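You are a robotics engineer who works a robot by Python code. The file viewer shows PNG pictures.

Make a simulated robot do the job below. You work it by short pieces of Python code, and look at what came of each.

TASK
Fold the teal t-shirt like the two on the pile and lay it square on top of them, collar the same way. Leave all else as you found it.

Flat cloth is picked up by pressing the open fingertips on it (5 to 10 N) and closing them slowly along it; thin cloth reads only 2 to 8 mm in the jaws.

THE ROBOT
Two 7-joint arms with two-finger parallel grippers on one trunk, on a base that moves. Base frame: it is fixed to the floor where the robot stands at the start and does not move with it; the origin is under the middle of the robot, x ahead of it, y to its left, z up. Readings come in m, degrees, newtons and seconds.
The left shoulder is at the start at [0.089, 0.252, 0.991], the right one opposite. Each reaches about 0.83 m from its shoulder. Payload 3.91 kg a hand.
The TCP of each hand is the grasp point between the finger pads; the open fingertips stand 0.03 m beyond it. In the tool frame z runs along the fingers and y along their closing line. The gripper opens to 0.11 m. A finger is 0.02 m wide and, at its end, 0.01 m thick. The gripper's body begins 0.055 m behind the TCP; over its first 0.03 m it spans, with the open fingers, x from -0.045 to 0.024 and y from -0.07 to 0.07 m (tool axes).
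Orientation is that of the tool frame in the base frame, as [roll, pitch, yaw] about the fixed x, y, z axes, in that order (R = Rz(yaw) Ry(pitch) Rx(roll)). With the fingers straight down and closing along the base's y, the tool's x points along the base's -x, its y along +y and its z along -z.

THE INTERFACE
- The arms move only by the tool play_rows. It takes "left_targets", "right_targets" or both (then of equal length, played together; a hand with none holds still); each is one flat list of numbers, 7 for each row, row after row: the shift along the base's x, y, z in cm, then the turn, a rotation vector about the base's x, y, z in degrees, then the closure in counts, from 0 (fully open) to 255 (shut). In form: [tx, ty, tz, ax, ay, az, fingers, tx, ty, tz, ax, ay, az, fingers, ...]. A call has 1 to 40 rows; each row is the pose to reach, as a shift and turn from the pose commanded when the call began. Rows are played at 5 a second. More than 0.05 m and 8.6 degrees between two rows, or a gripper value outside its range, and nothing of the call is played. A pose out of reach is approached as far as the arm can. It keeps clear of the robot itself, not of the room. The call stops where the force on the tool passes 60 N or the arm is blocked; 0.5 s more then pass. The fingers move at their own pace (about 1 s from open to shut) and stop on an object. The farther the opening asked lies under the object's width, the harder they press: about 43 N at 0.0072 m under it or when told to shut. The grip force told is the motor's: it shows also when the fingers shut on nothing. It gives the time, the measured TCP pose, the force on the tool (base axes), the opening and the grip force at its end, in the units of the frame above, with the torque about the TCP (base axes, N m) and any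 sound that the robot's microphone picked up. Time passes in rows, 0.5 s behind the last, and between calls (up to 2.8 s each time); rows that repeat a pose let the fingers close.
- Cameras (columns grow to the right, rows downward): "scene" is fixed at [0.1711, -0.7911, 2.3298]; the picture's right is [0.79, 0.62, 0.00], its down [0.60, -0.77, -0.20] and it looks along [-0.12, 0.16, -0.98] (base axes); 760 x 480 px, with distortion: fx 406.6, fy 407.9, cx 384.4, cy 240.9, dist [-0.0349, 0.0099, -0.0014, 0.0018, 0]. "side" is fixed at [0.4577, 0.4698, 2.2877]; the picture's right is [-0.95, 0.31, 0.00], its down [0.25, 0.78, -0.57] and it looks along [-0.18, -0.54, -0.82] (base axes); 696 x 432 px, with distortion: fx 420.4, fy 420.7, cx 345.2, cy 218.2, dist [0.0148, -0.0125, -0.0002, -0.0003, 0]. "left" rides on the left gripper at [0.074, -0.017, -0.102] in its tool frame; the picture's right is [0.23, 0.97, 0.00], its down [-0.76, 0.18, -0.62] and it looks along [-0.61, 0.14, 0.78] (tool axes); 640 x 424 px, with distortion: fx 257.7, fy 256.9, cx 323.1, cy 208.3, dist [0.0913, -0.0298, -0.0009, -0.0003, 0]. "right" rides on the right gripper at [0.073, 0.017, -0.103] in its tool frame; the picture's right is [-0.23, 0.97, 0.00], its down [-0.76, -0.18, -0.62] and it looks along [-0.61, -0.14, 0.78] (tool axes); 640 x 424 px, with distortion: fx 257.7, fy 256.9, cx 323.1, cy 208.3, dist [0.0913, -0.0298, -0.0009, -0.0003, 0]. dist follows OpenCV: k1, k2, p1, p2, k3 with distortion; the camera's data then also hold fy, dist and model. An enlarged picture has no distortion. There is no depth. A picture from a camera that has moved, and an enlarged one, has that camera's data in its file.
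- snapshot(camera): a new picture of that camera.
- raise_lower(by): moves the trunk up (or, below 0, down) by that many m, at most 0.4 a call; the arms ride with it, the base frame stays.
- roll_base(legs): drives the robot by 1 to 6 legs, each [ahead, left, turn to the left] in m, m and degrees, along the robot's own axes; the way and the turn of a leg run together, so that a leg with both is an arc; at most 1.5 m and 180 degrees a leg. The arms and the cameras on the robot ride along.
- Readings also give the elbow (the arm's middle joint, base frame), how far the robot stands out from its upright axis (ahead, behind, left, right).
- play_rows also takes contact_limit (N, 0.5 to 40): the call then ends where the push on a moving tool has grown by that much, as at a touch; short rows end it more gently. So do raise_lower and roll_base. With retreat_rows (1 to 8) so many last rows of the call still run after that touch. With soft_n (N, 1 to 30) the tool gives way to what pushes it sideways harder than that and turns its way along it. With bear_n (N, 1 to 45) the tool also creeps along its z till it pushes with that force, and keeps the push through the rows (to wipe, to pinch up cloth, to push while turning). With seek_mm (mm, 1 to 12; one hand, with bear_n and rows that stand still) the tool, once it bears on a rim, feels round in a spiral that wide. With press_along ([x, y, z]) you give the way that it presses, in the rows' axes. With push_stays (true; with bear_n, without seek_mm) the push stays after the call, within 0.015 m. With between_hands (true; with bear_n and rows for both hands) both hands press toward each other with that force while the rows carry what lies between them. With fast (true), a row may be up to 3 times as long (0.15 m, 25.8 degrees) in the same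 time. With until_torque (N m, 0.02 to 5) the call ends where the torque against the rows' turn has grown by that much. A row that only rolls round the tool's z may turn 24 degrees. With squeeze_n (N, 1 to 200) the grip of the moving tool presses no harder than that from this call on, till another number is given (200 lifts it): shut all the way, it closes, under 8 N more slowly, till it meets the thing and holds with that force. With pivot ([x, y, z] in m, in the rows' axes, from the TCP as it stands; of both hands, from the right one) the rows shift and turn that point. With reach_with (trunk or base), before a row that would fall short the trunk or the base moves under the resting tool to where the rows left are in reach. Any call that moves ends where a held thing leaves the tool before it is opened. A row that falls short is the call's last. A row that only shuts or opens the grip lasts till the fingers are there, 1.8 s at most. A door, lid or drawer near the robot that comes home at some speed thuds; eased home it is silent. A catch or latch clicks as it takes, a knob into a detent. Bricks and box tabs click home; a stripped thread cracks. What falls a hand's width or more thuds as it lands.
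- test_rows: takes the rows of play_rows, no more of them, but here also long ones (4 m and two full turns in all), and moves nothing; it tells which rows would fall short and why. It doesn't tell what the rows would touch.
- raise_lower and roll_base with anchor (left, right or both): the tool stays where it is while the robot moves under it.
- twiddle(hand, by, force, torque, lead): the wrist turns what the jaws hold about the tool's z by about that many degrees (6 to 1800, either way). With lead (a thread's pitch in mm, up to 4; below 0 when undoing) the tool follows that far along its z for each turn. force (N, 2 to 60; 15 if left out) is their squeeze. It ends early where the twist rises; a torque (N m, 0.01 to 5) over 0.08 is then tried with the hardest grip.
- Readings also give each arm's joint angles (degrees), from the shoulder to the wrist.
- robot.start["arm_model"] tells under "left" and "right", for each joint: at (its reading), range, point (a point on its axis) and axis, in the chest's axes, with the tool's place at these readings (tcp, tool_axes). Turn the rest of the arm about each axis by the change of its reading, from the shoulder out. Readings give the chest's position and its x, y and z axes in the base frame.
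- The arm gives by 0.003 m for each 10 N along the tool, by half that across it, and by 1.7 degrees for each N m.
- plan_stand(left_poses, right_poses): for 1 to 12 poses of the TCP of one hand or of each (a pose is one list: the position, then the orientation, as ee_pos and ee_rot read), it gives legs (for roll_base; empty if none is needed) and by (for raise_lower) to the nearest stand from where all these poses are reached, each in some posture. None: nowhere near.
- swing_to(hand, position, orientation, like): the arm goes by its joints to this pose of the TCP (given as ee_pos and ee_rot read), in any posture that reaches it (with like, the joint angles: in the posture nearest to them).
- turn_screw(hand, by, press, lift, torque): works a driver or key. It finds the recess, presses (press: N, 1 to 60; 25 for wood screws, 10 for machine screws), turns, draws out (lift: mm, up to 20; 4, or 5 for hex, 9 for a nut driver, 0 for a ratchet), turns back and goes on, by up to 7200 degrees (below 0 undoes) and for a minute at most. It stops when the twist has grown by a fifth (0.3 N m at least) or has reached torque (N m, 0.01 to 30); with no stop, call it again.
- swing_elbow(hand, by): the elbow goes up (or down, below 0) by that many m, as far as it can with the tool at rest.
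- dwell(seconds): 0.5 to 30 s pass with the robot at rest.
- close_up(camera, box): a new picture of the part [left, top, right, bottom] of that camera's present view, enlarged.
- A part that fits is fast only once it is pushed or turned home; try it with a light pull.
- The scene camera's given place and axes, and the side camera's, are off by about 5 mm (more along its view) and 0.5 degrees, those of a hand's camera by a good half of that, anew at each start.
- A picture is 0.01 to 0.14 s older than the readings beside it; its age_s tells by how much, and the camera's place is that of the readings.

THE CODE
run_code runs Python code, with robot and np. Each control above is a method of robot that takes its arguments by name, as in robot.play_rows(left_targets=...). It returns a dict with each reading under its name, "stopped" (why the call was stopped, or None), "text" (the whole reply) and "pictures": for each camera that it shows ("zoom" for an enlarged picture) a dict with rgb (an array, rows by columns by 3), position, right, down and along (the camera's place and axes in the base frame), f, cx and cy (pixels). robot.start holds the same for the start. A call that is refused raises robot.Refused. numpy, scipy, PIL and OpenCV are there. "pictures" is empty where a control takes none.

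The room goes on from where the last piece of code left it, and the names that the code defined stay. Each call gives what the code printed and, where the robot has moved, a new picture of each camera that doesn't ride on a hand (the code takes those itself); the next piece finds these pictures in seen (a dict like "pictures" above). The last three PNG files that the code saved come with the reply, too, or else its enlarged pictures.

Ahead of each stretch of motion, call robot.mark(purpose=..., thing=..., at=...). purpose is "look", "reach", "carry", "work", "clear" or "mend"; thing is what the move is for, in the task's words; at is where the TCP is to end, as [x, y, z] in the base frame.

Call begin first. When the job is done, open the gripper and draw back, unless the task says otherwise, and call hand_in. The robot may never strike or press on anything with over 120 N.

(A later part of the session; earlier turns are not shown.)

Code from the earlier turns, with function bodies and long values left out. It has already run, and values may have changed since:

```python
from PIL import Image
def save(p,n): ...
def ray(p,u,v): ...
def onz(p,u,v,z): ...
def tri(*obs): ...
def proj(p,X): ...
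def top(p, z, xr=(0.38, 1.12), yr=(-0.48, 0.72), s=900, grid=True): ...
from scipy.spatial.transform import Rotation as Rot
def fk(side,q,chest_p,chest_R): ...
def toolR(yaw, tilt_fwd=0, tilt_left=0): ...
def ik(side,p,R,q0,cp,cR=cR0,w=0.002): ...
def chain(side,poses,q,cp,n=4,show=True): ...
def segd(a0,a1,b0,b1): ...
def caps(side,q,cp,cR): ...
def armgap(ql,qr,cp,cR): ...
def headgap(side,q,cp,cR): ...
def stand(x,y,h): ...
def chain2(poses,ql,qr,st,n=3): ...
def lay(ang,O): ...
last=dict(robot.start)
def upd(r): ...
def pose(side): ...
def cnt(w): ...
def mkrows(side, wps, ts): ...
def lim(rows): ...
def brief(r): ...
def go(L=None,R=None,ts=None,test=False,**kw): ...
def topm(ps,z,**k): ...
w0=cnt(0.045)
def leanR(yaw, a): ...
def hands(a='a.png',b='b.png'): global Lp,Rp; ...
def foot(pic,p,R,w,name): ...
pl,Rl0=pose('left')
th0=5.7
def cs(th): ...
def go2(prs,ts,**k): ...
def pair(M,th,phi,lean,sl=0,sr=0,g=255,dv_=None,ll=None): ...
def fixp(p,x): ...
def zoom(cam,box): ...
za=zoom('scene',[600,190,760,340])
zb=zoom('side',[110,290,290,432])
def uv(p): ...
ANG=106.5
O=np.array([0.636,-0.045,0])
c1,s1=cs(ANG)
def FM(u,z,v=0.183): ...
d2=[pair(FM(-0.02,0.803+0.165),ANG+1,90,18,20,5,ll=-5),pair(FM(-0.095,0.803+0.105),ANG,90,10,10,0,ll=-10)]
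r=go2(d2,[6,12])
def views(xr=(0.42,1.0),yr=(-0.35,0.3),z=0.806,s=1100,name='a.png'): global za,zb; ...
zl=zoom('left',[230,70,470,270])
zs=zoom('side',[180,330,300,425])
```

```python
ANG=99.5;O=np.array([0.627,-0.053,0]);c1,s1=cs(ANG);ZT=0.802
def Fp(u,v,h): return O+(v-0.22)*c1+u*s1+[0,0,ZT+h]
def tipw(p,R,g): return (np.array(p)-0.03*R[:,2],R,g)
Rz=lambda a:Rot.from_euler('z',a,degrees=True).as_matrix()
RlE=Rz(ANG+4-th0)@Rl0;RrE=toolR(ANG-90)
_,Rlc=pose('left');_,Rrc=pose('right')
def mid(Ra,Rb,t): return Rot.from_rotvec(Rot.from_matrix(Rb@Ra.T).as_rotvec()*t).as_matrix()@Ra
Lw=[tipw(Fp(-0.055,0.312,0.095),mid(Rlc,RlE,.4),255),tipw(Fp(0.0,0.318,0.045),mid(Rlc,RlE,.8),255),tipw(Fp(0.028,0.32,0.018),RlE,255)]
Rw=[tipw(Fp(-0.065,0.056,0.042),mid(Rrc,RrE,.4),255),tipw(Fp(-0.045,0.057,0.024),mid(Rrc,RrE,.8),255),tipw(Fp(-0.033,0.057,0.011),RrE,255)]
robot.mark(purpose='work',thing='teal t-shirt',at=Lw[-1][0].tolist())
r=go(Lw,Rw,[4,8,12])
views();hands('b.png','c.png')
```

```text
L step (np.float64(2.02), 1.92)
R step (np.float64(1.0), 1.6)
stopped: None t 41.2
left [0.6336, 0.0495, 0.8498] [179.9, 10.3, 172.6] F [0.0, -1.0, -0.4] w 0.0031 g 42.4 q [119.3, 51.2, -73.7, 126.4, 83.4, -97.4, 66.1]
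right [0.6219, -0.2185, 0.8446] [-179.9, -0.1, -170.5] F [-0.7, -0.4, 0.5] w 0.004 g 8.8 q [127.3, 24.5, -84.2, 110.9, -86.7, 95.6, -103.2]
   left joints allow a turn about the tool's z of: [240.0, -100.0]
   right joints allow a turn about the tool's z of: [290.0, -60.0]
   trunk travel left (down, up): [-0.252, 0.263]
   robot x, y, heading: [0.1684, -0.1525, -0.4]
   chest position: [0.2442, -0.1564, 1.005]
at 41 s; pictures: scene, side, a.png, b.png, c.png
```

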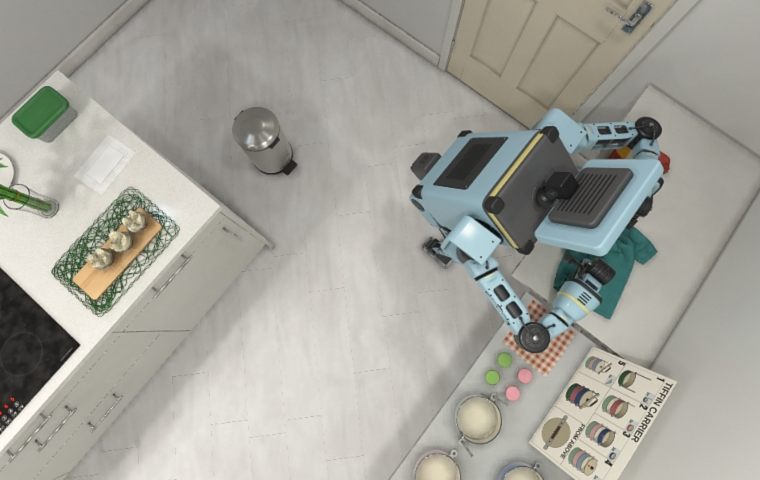

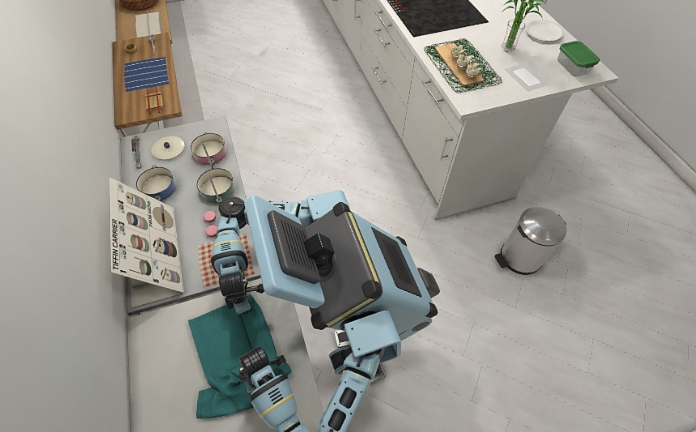

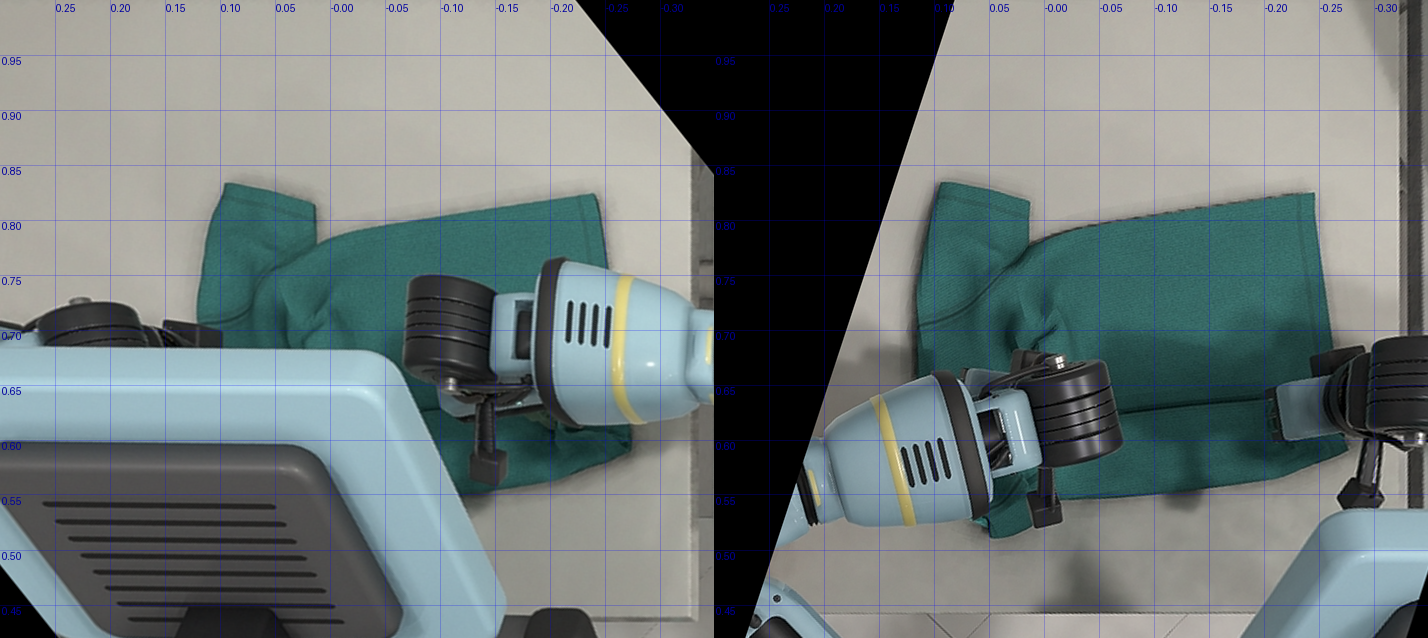

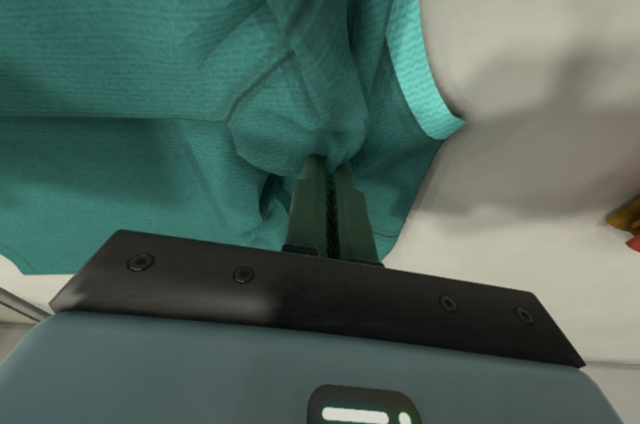

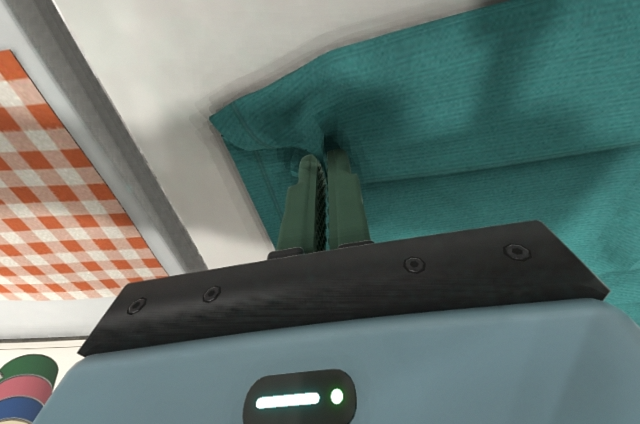

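```python
RlV=toolR(ANG-90)
robot.mark(purpose='reach',thing='teal t-shirt',at=Fp(-0.06,0.38,0.12).tolist())
pl,Rl=pose('left');pr,Rr=pose('right')
Lw=[(pl+[0,0,0.002],Rl,cnt(0.05)),(pl+[0,0,0.035],Rl,cnt(0.055)),tipw(Fp(-0.05,0.39,0.09),RlV,cnt(0.05))]
Rw=[(pr+[0,0,-0.002],Rr,255),(pr+[0,0,-0.004],Rr,255),(pr+[0,0,-0.005],Rr,255)]
r=go(Lw,Rw,[4,7,12])
views();hands('b.png','c.png')
```

```text
L step (np.float64(3.13), 5.85)
R step (np.float64(0.08), 0.0)
stopped: None t 44.7
left [0.5471, 0.107, 0.9224] [179.9, 0.1, -170.6] F [0.1, -0.7, -0.6] w 0.0501 g 0.1 q [128.2, 62.5, -66.2, 133.4, 108.8, -107.7, 83.8]
right [0.6222, -0.2183, 0.8408] [-179.7, -0.3, -170.3] F [0.1, 0.5, -0.7] w 0.004 g 8.4 q [127.2, 24.5, -84.4, 111.0, -86.8, 95.6, -103.1]
   left joints allow a turn about the tool's z of: [250.0, -90.0]
   right joints allow a turn about the tool's z of: [270.0, -60.0]
   trunk travel left (down, up): [-0.252, 0.263]
   robot x, y, heading: [0.1684, -0.1525, -0.4]
   chest position: [0.2442, -0.156, 1.0035]
at 45 s; pictures: scene, side, a.png, b.png, c.png
```

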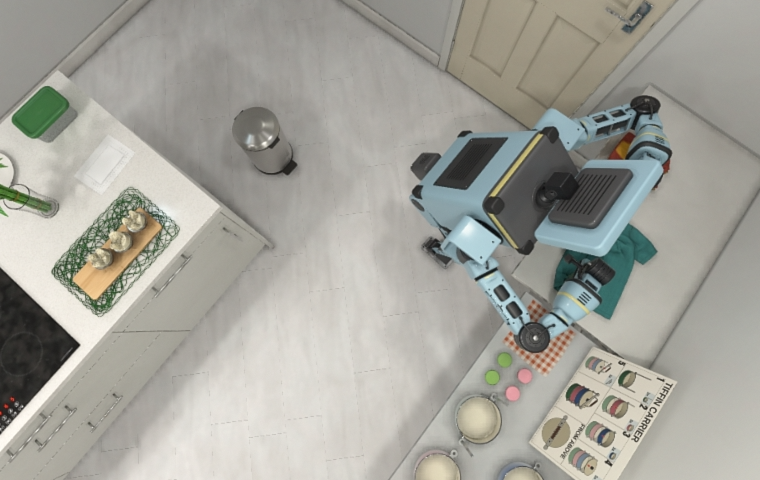

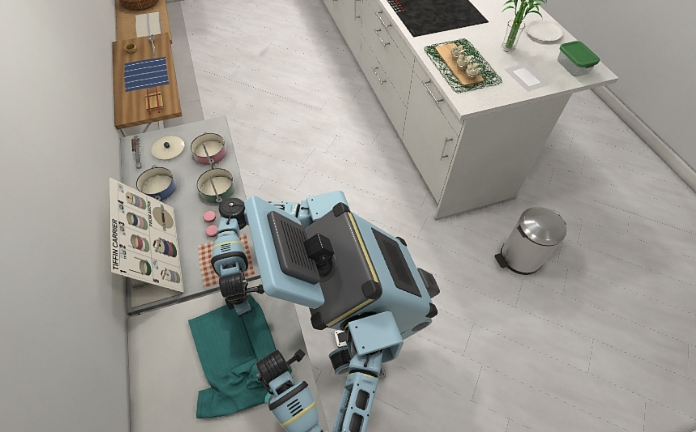

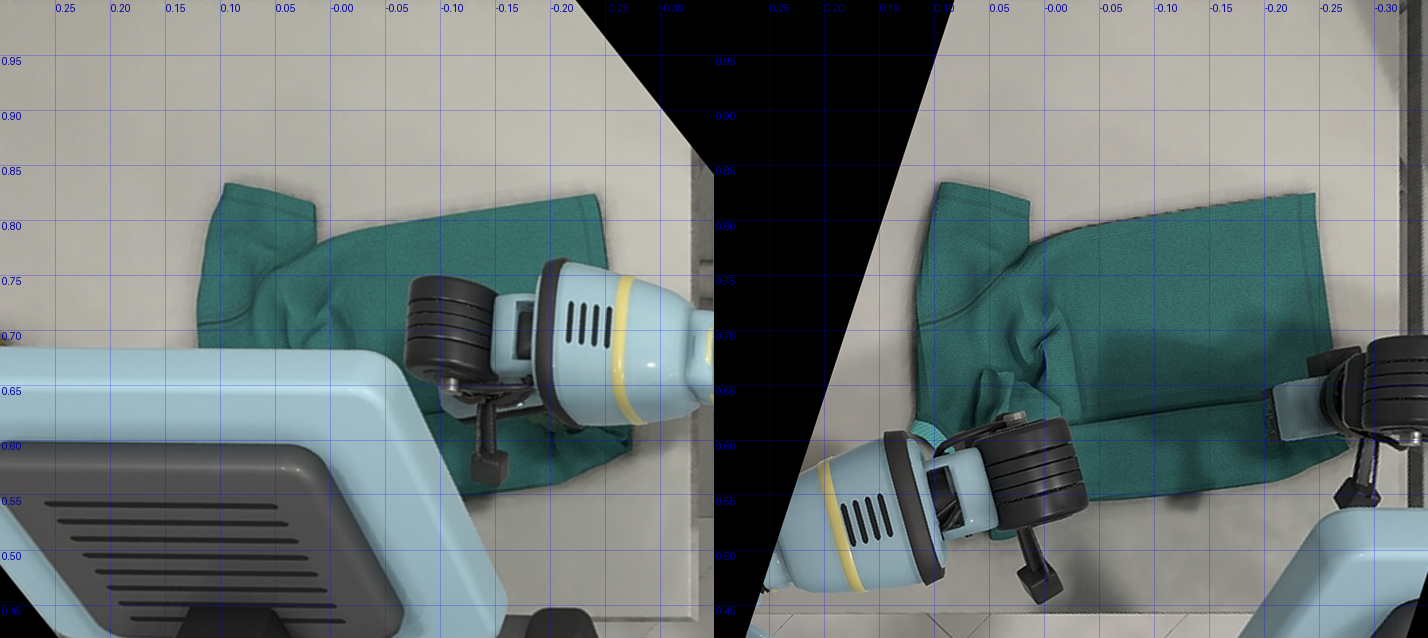

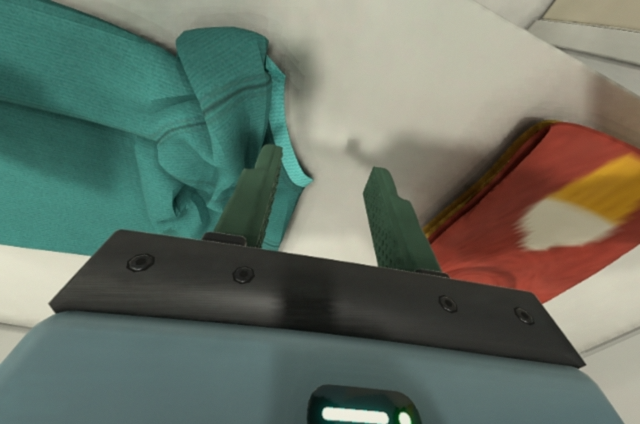

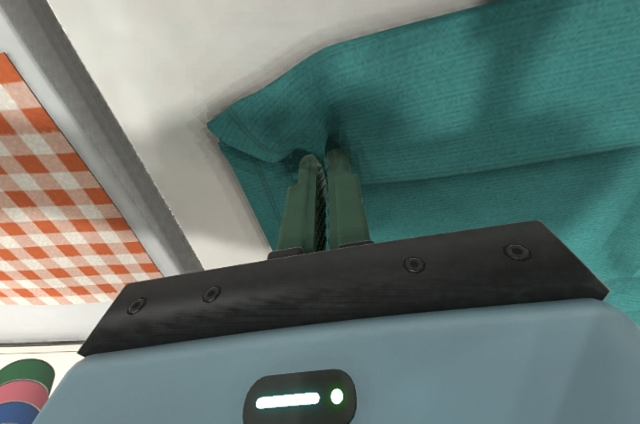

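```python
zl=zoom('left',[110,10,350,250]);save(zl,'a.png')
top(zl,0.812,(0.46,0.76),(-0.1,0.2),2600).save('b.png')
print('neck near',onz(Lp,284,74,0.806),'far',onz(Lp,313,181,0.806))
```

```text
neck near [0.5294 0.0664 0.806 ] far [0.6095 0.1208 0.806 ]
at 45 s; pictures: a.png, b.png
```

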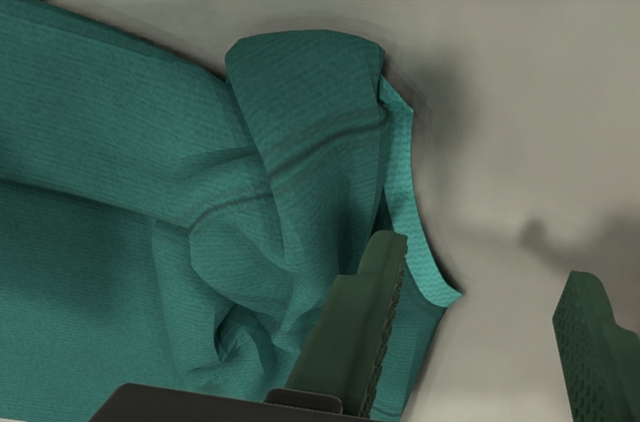

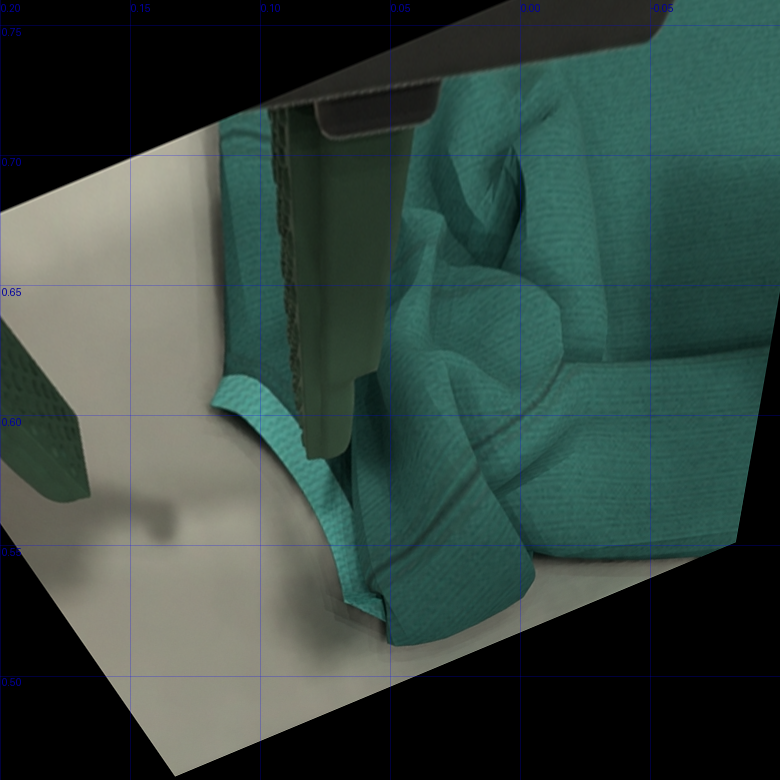

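```python
Rs=toolR(-59);ws=cnt(0.079);ps=np.array([0.575,0.083,ZT+0.03])
robot.mark(purpose='reach',thing='teal t-shirt collar',at=ps.tolist())
r=go(L=[(ps+[0,0.004,0.045],toolR(-50),ws),(ps+[0,0,0.022],Rs,ws)],ts=[9,12])
hands('b.png','c.png')
foot(Lp,ps+[0,0,0.004],Rs,0.079,'a.png')
```

```text
L step (np.float64(0.98), 8.99)
Traceback (most recent call last):
  File "code35", line 4, in <module>
    r=go(L=[(ps+[0,0.004,0.045],toolR(-50),ws),(ps+[0,0,0.022],Rs,ws)],ts=[9,12])
  File "code11", line 46, in go
    r=upd(robot.play_rows(**a,**kw))
          ~~~~~~~~~~~~~~~^^^^^^^^^^
Refused: row 5 steps farther than a row can; nothing moved
at 45 s; pictures: scene, side
```

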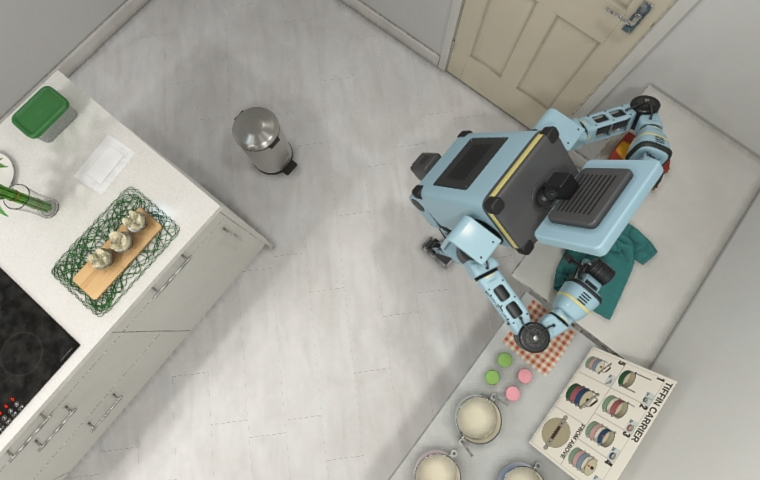

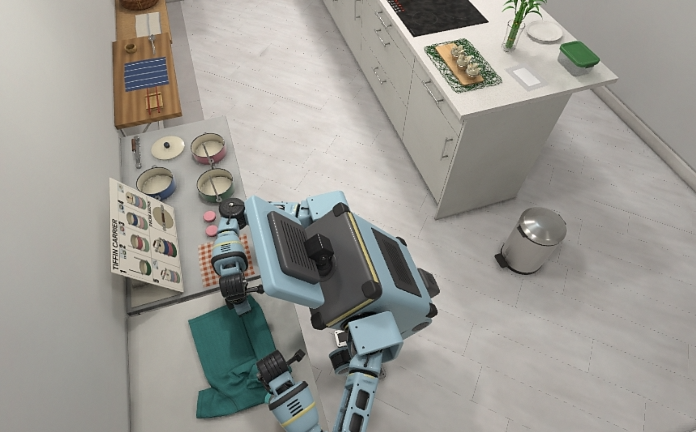

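```python
r=go(L=[(ps+[0,0.004,0.05],toolR(-48),ws),(ps+[0,0,0.027],Rs,ws)],ts=[10,13])
hands('b.png','c.png')
foot(Lp,ps+[0,0,0.004],Rs,0.079,'a.png')
```

```text
L step (np.float64(1.0), 7.68)
stopped: None t 47.7
left [0.5773, 0.0815, 0.8561] [-179.7, -0.1, 121.3] F [-0.2, 0.1, 0.1] w 0.0793 g 0.1 q [117.7, 57.4, -69.2, 131.0, 95.9, -103.3, 14.9]
right [0.6222, -0.2177, 0.8384] [-179.7, -0.3, -170.3] F [-0.1, 0.3, 0.4] w 0.004 g 8.3 q [127.0, 24.5, -84.5, 111.0, -87.0, 95.5, -103.2]
   left joints allow a turn about the tool's z of: [180.0, -150.0]
   trunk travel left (down, up): [-0.252, 0.263]
   robot x, y, heading: [0.1684, -0.1525, -0.4]
   chest position: [0.2442, -0.1554, 1.0051]
at 48 s; pictures: scene, side, b.png, c.png, a.png
```

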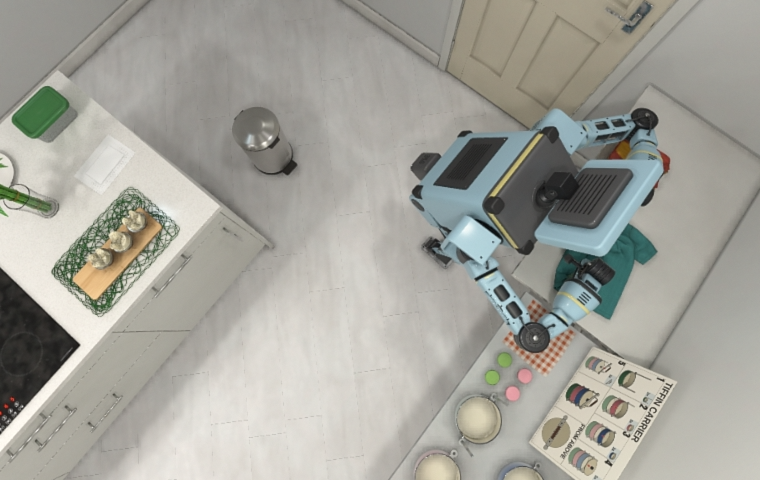

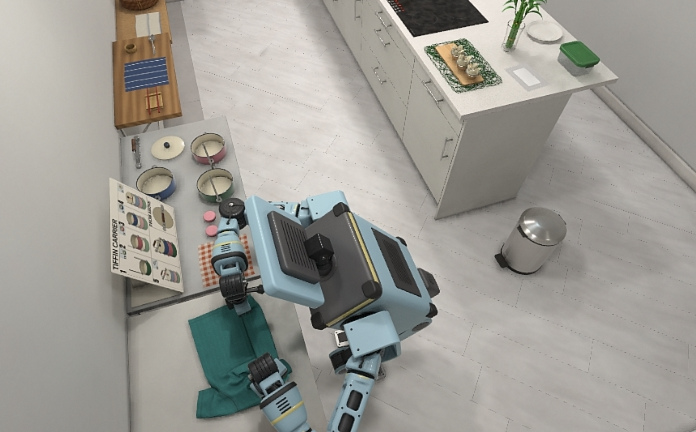

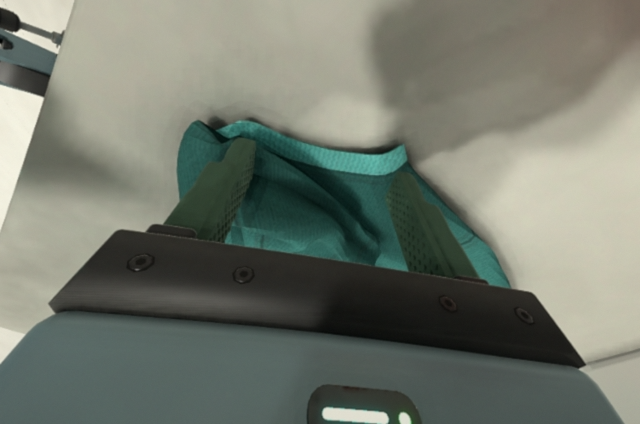

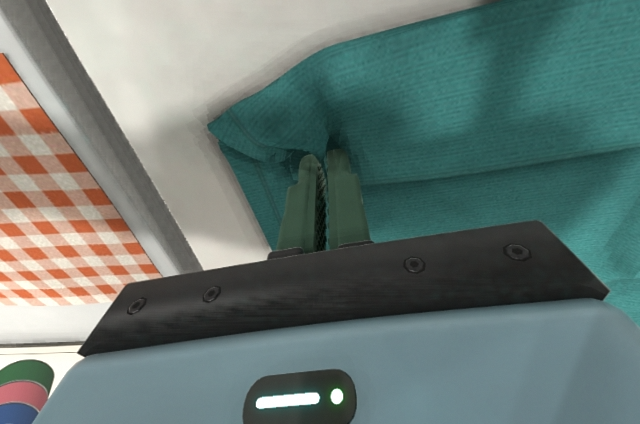

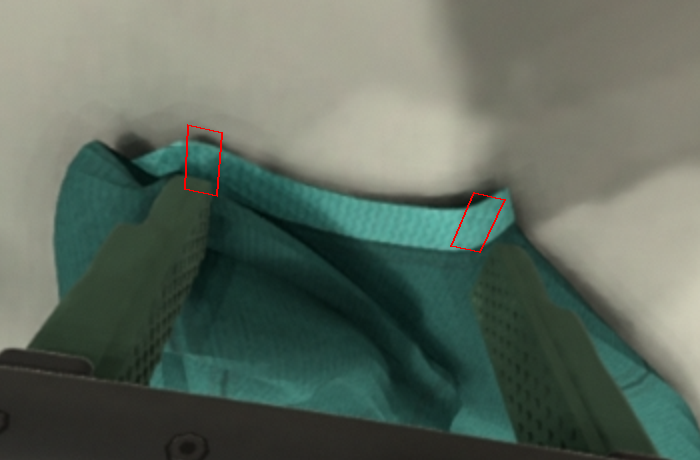

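```python
ws=cnt(0.091);ps=np.array([0.575-0.003+0.0015,0.083-0.002-0.0025,ZT+0.033])
pr,Rr=pose('right');pr2=np.r_[pr[:2],ZT+0.034]
r=go([(ps,Rs,ws),(ps,Rs,ws)],[(pr2,Rr,255),(pr2,Rr,255)],[3,6],bear_n=5,press_along=[0,0,-1])
hands('a.png','c.png')
```

```text
L step (np.float64(1.04), 0.21)
R step (np.float64(0.12), 0.0)
stopped: None t 49.1
left [0.5724, 0.0787, 0.8373] [-179.6, 0.0, 120.8] F [1.3, 0.5, 6.1] w 0.0911 g 0.1 q [114.9, 57.5, -70.5, 132.3, 92.6, -101.4, 15.1]
right [0.6216, -0.2175, 0.8346] [-179.7, -0.3, -170.3] F [-0.5, -0.3, 5.5] w 0.004 g 7.9 q [126.5, 24.5, -84.8, 111.1, -87.6, 95.1, -103.2]
   left joints allow a turn about the tool's z of: [180.0, -150.0]
   right joints allow a turn about the tool's z of: [270.0, -60.0]
   trunk travel left (down, up): [-0.252, 0.263]
   robot x, y, heading: [0.1684, -0.1526, -0.4]
   chest position: [0.2438, -0.1555, 1.0051]
at 49 s; pictures: scene, side, a.png, c.png
```

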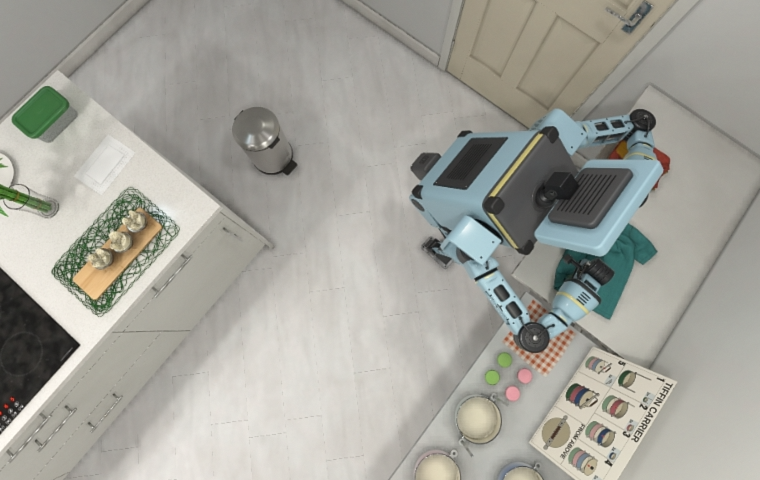

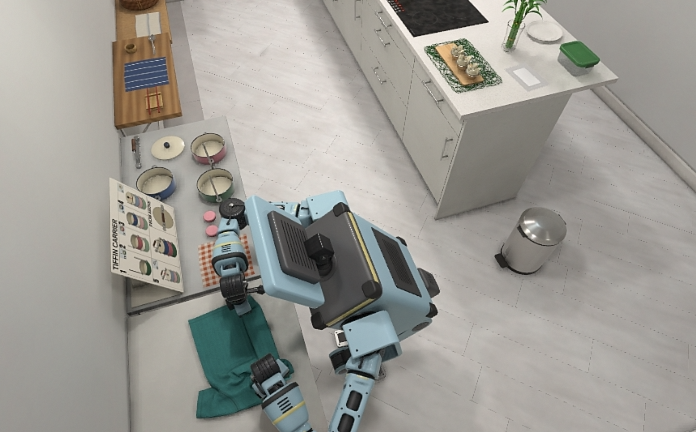

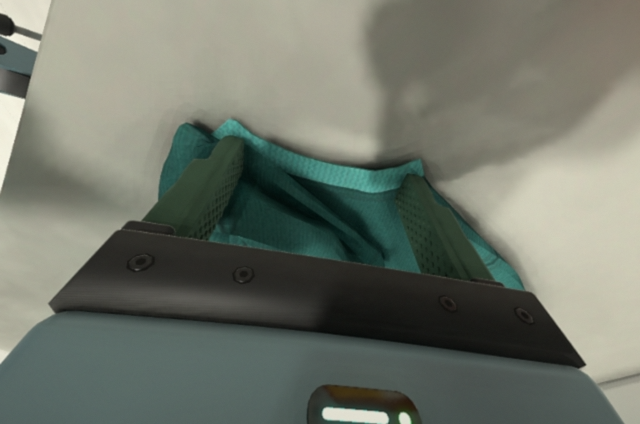

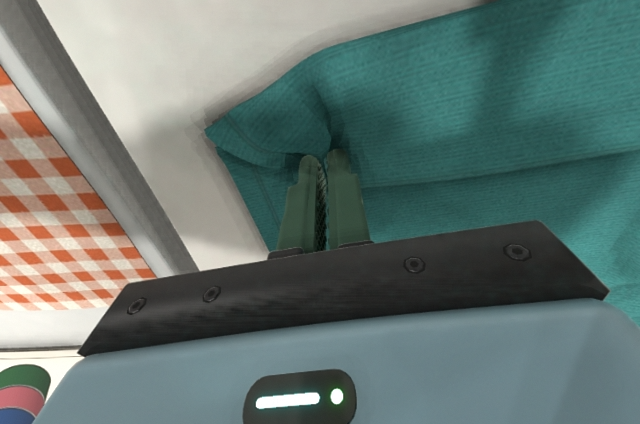

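```python
pl,Rl=pose('left');pr,Rr=pose('right')
def tiltc(R,a): return Rot.from_rotvec(R[:,0]*np.radians(a)).as_matrix()@R
pe=Fp(0.0,0.426,0);pe[2]=pl[2]
robot.mark(purpose='work',thing='teal t-shirt collar',at=pe.tolist())
pm=(pl+pe)/2+[-0.002,0.001,0]
r=go([(pm,tiltc(toolR(-70),1.5),ws),(pe,tiltc(toolR(-80.5),1.5),cnt(0.095))],[(pr,Rr,255),(pr,Rr,255)],[6,12],bear_n=5,press_along=[0,0,-1])
views();hands('b.png','c.png')
```

```text
L step (np.float64(0.82), 2.37)
R step (np.float64(0.0), 0.0)
stopped: None t 52.2
left [0.5934, 0.1505, 0.8329] [-179.2, 0.0, 99.6] F [0.4, -0.8, 1.7] w 0.0953 g 0.1 q [112.3, 67.9, -68.1, 127.0, 92.1, -100.6, -21.7]
right [0.6218, -0.2177, 0.8347] [-179.7, -0.3, -170.3] F [-0.8, 0.3, 3.8] w 0.004 g 8.4 q [126.5, 24.5, -84.8, 111.1, -87.6, 95.1, -103.3]
   left joints allow a turn about the tool's z of: [150.0, -190.0]
   right joints allow a turn about the tool's z of: [270.0, -60.0]
   trunk travel left (down, up): [-0.252, 0.263]
   robot x, y, heading: [0.1684, -0.1525, -0.4]
   chest position: [0.2438, -0.1554, 1.0051]
at 52 s; pictures: scene, side, a.png, b.png, c.png
```

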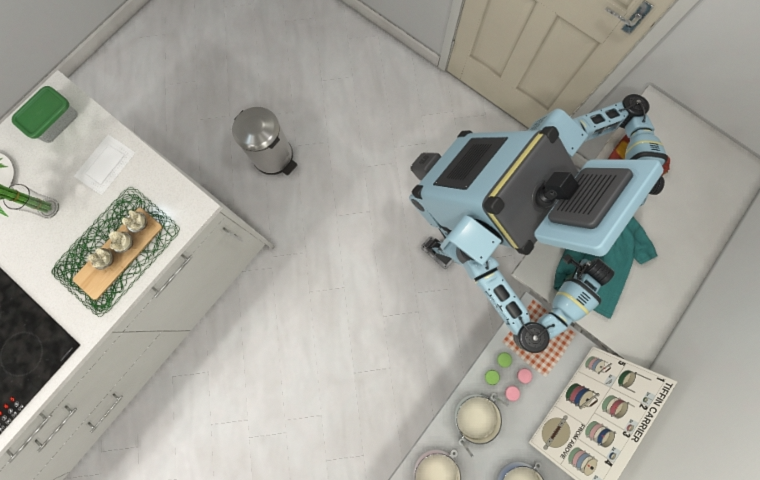

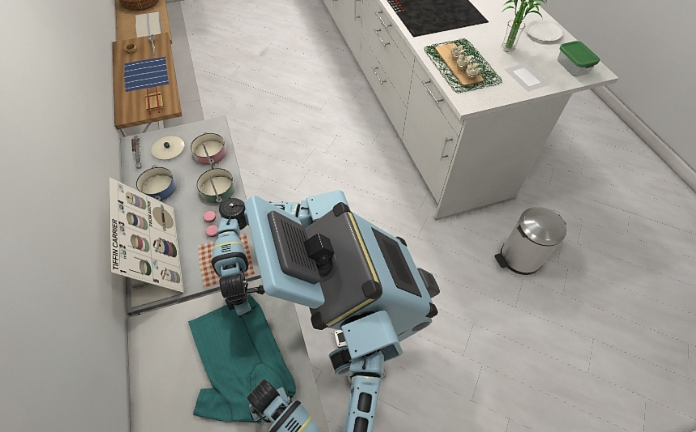

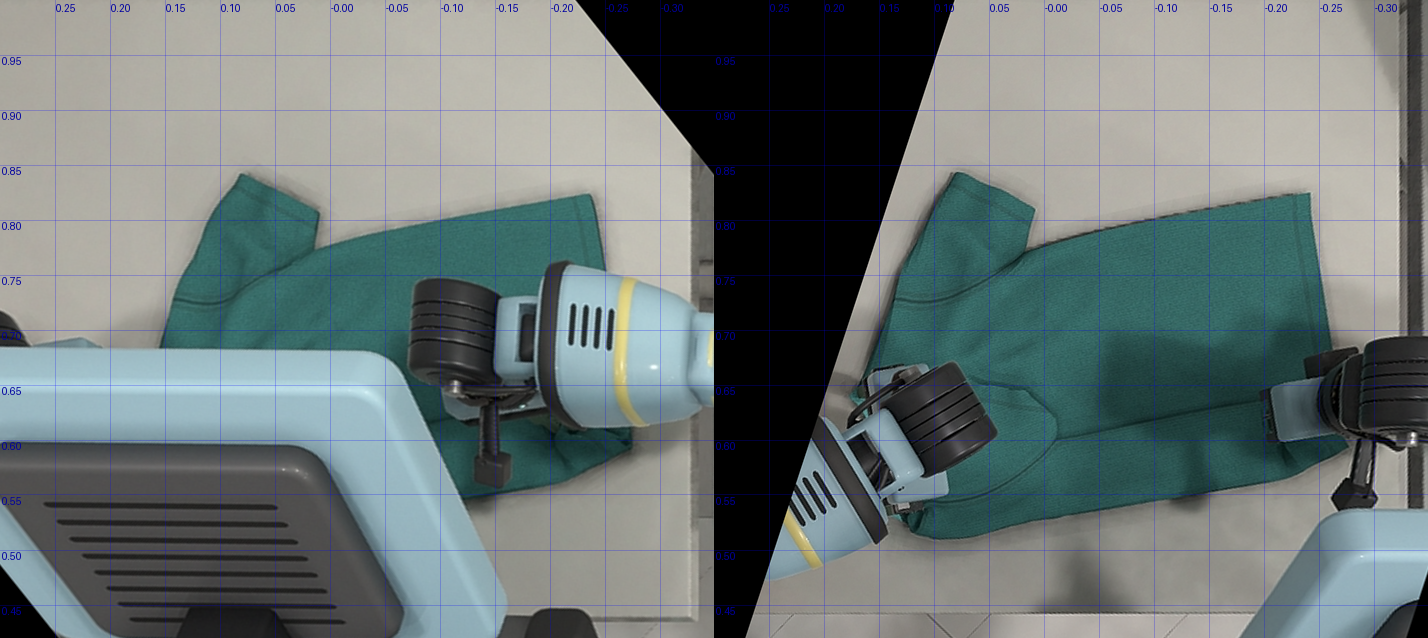

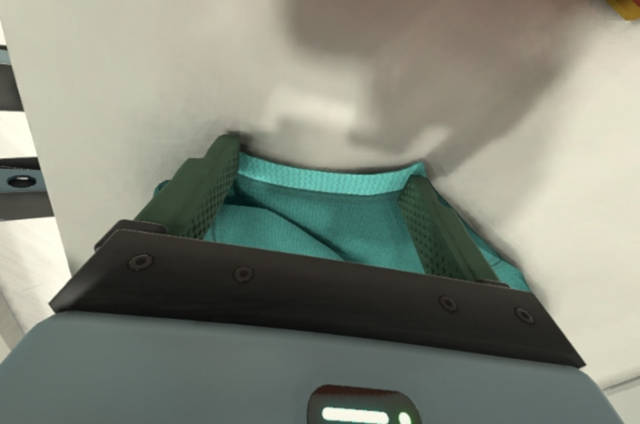

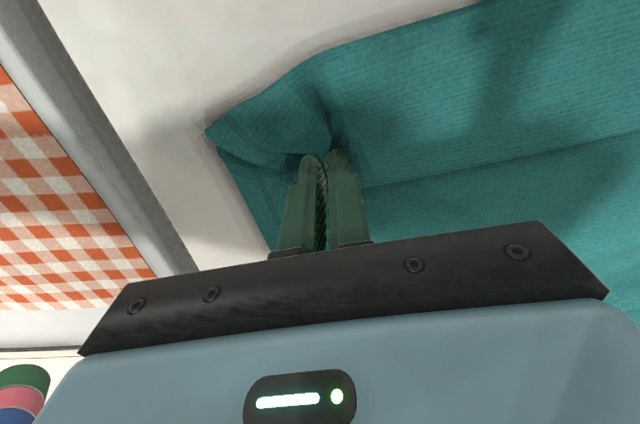

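```python
pl,Rl=pose('left');pr,Rr=pose('right')
RL2=toolR(-20);pL2=np.array([0.812,0.052,ZT+0.03]);RR2=toolR(ANG-90);pR2=Fp(0.152,0.038,0.03)
print(pR2)
robot.mark(purpose='reach',thing='teal t-shirt',at=pL2.tolist())
Lw=[(pl+[0,0,0.03],Rl,cnt(0.095)),(pl+[0.05,-0.015,0.065],toolR(-64),cnt(0.08)),(pL2+[-0.04,0.02,0.075],toolR(-30),cnt(0.055)),(pL2+[0,0,0.05],RL2,w0)]
Rw=[(pr-0.018*c1+[0,0,0.003],Rr,cnt(0.045)),(pr-0.018*c1+[0.005,0,0.04],Rr,cnt(0.045)),(pR2+[-0.04,0,0.06],RR2,w0),(pR2+[0,0,0.05],RR2,w0)]
r=go(Lw,Rw,[5,9,16,20])
views();hands('b.png','c.png')
```

```text
[ 0.807  -0.2074  0.832 ]
L step (np.float64(2.34), 5.41)
R step (np.float64(2.63), 0.1)
stopped: None t 56.9
left [0.8138, 0.0514, 0.8823] [-179.9, -0.3, 160.1] F [0.5, 0.0, -0.3] w 0.0452 g 0.1 q [129.9, 28.9, -81.8, 69.8, 89.8, -100.6, 21.4]
right [0.8057, -0.2067, 0.8798] [179.8, 0.1, -170.9] F [0.1, 0.0, 0.6] w 0.0454 g 0.1 q [131.0, 7.6, -83.6, 58.6, -89.4, 98.4, -138.1]
   left joints allow a turn about the tool's z of: [190.0, -150.0]
   right joints allow a turn about the tool's z of: [310.0, -30.0]
   trunk travel left (down, up): [-0.252, 0.263]
   robot x, y, heading: [0.1684, -0.1525, -0.4]
   chest position: [0.2443, -0.1554, 1.0047]
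at 57 s; pictures: scene, side, a.png, b.png, c.png
```

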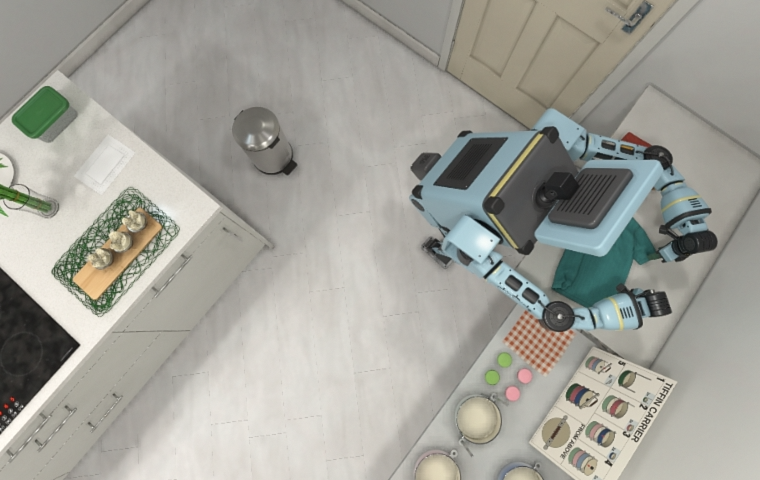

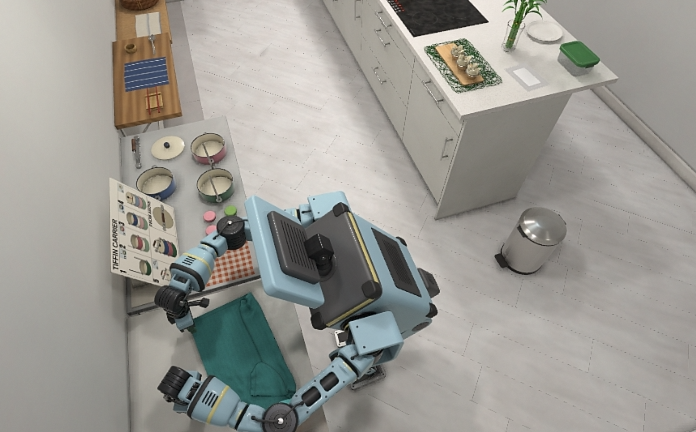

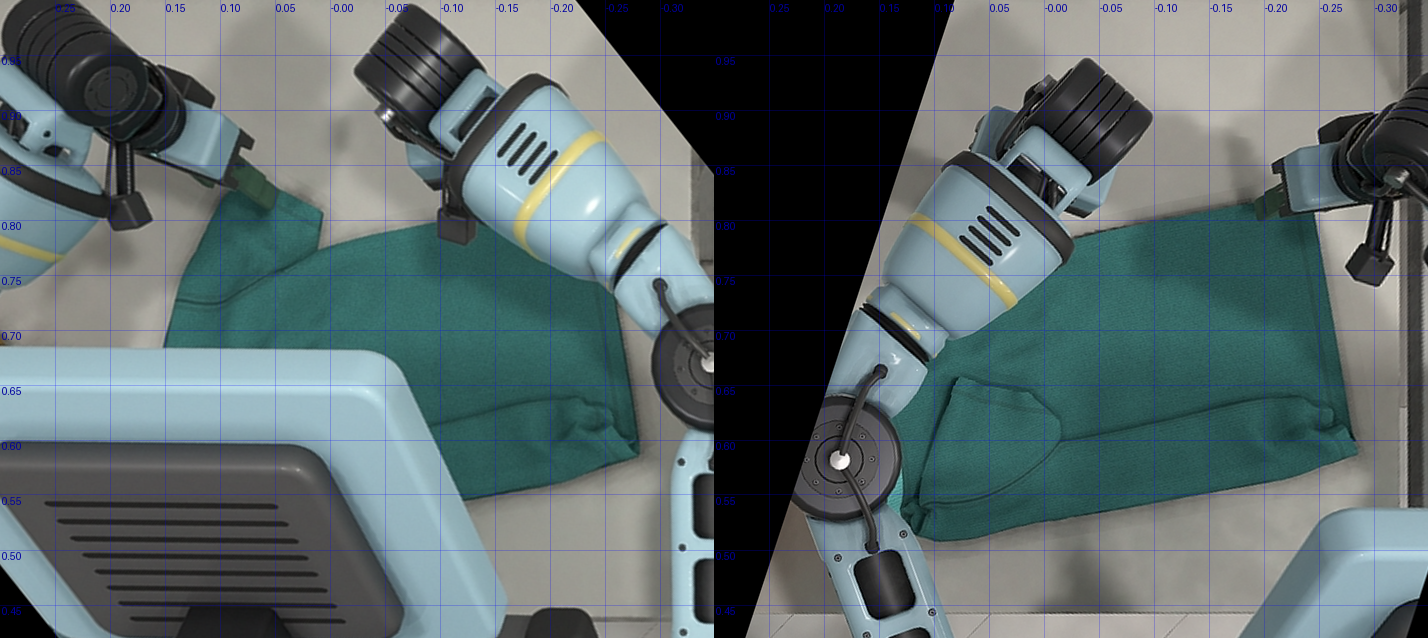

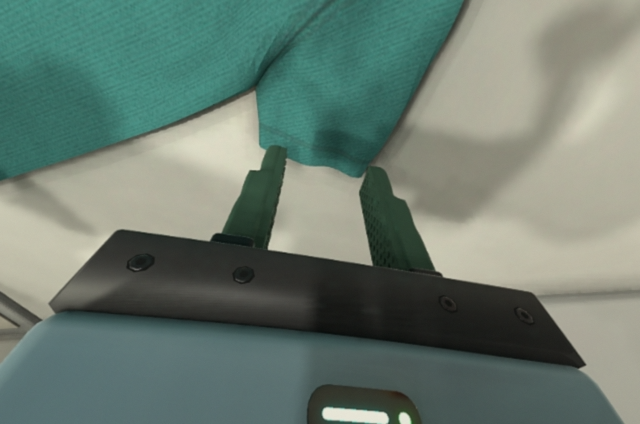

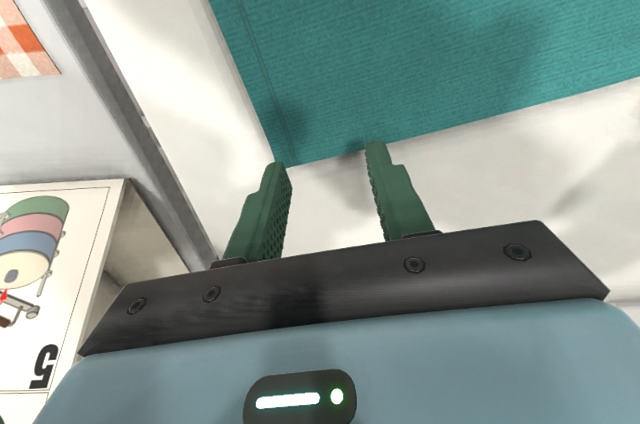

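```python
foot(Lp,pL2+[0,0,0.004],RL2,0.045,'a1.png');foot(Rp,pR2+[0,0,0.004],RR2,0.045,'a2.png')
o=Image.new('RGB',(1400,460));o.paste(Image.open('a1.png'),(0,0));o.paste(Image.open('a2.png'),(700,0));o.save('a.png')
zs=zoom('side',[200,285,310,420]);save(zs,'b.png')
zl=zoom('left',[230,40,460,200]);save(zl,'c.png')
for n,q in dict(pit=(256,90),cin=(260,146),cout=(360,178),top=(455,20)).items():
    p=onz(Lp,*q,0.806);print(n,p,uv(p))
for n,q in dict(hem=(210,0),side=(640,77),side2=(290,167)).items():
    p=onz(Rp,*q,0.806);print(n,p,uv(p))
```

```text
pit [0.7763 0.0128 0.806 ] [0.1581 0.2603]
cin [0.8133 0.0047 0.806 ] [0.1933 0.2461]
cout [0.8495 0.0768 0.806 ] [0.2408 0.3113]
top [0.7562 0.1301 0.806 ] [0.1577 0.3793]
hem [ 0.7306 -0.2596  0.806 ] [ 0.068  -0.0008]
side [ 0.7859 -0.0166  0.806 ] [0.1627 0.2296]
side2 [ 0.8288 -0.234   0.806 ] [0.1692 0.0082]
at 57 s; pictures: a.png, b.png, c.png
```

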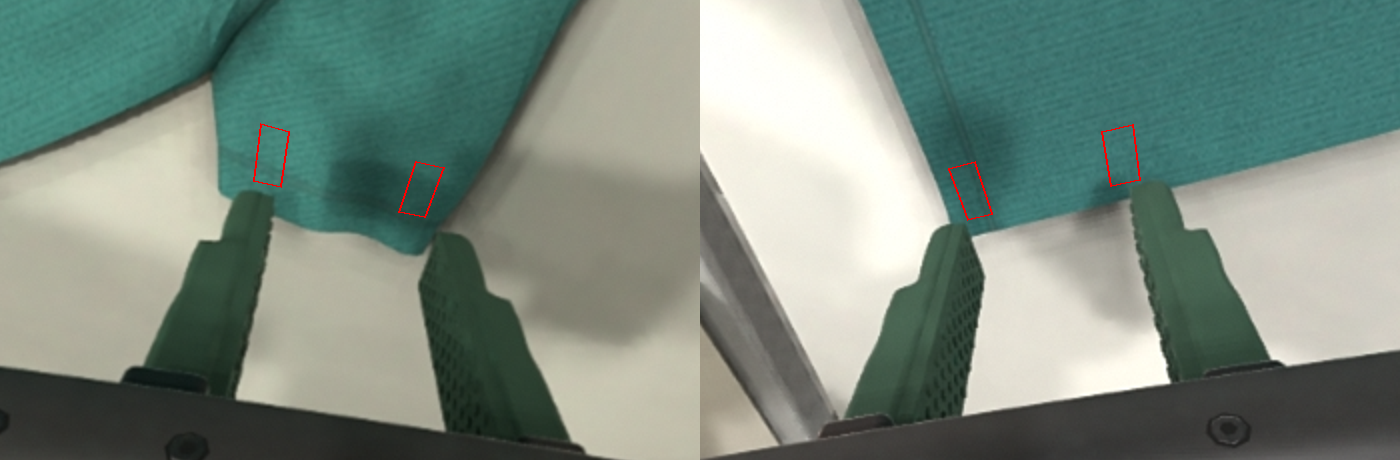

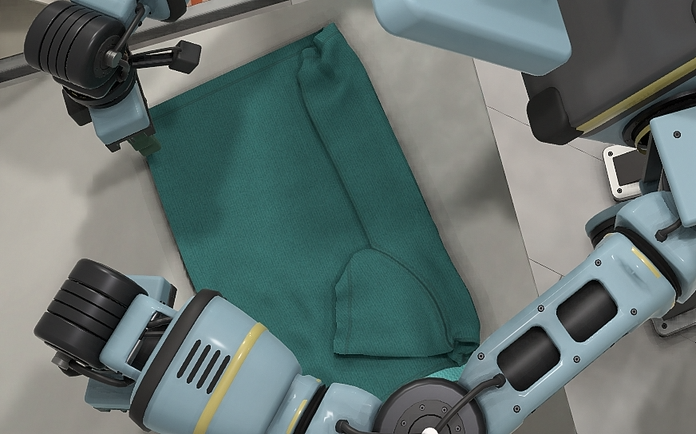

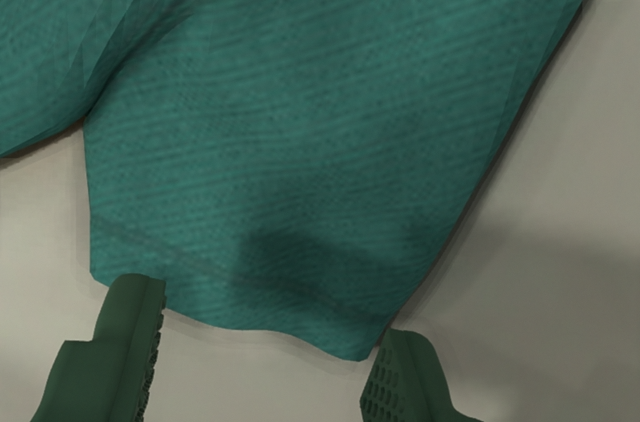

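```python
pL2=np.array([0.817,0.054,ZT+0.036]);pR2=Fp(0.154,0.035,0.036);w1=cnt(0.042)
r=go([(pL2,RL2,w1),(pL2,RL2,w1)],[(pR2,RR2,w1),(pR2,RR2,w1)],[4,8],bear_n=7,press_along=[0,0,-1])
pl,Rl=pose('left');pr,Rr=pose('right')
if last['left_contact_force'][2]>4 and last['right_contact_force'][2]>4:
    r=go([(pl,Rl,255),(pl,Rl,255)],[(pr+0.019*c1,Rr,255),(pr+0.019*c1,Rr,255)],[9,11],bear_n=7,press_along=[0,0,-1])
views();hands('b.png','c.png')
```

```text
L step (np.float64(1.53), 0.11)
R step (np.float64(1.45), 0.16)
stopped: None t 58.7
left [0.8151, 0.0545, 0.8335] [-179.8, 0.4, 159.8] F [-1.1, 0.4, 7.0] w 0.0425 g 0.2 q [124.9, 29.7, -82.1, 70.9, 86.6, -96.1, 21.1]
right [0.81, -0.21, 0.8316] [-180.0, 0.2, -170.4] F [0.1, 0.1, 8.3] w 0.0412 g 0.1 q [126.9, 8.4, -85.4, 59.6, -91.9, 94.3, -138.7]
   left joints allow a turn about the tool's z of: [190.0, -150.0]
   right joints allow a turn about the tool's z of: [310.0, -30.0]
   trunk travel left (down, up): [-0.252, 0.263]
   robot x, y, heading: [0.1685, -0.1525, -0.4]
   chest position: [0.2437, -0.1551, 1.0041]
L step (np.float64(0.0), 0.0)
R step (np.float64(0.32), 0.0)
stopped: None t 66.1
left [0.8152, 0.0534, 0.8333] [-179.8, 0.8, 159.5] F [0.4, -0.8, 7.2] w 0.0047 g 43.1 q [124.7, 29.9, -81.8, 71.4, 86.2, -96.0, 20.9]
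right [0.8065, -0.1913, 0.8329] [-179.6, 0.2, -170.6] F [-0.1, -2.1, 7.7] w 0.0038 g 10.0 q [127.1, 5.4, -85.6, 57.3, -92.1, 94.5, -137.8]
   left joints allow a turn about the tool's z of: [190.0, -150.0]
   right joints allow a turn about the tool's z of: [310.0, -30.0]
   trunk travel left (down, up): [-0.252, 0.263]
   robot x, y, heading: [0.1684, -0.1526, -0.4]
   chest position: [0.2437, -0.1554, 1.0041]
at 66 s; pictures: scene, side, a.png, b.png, c.png
```

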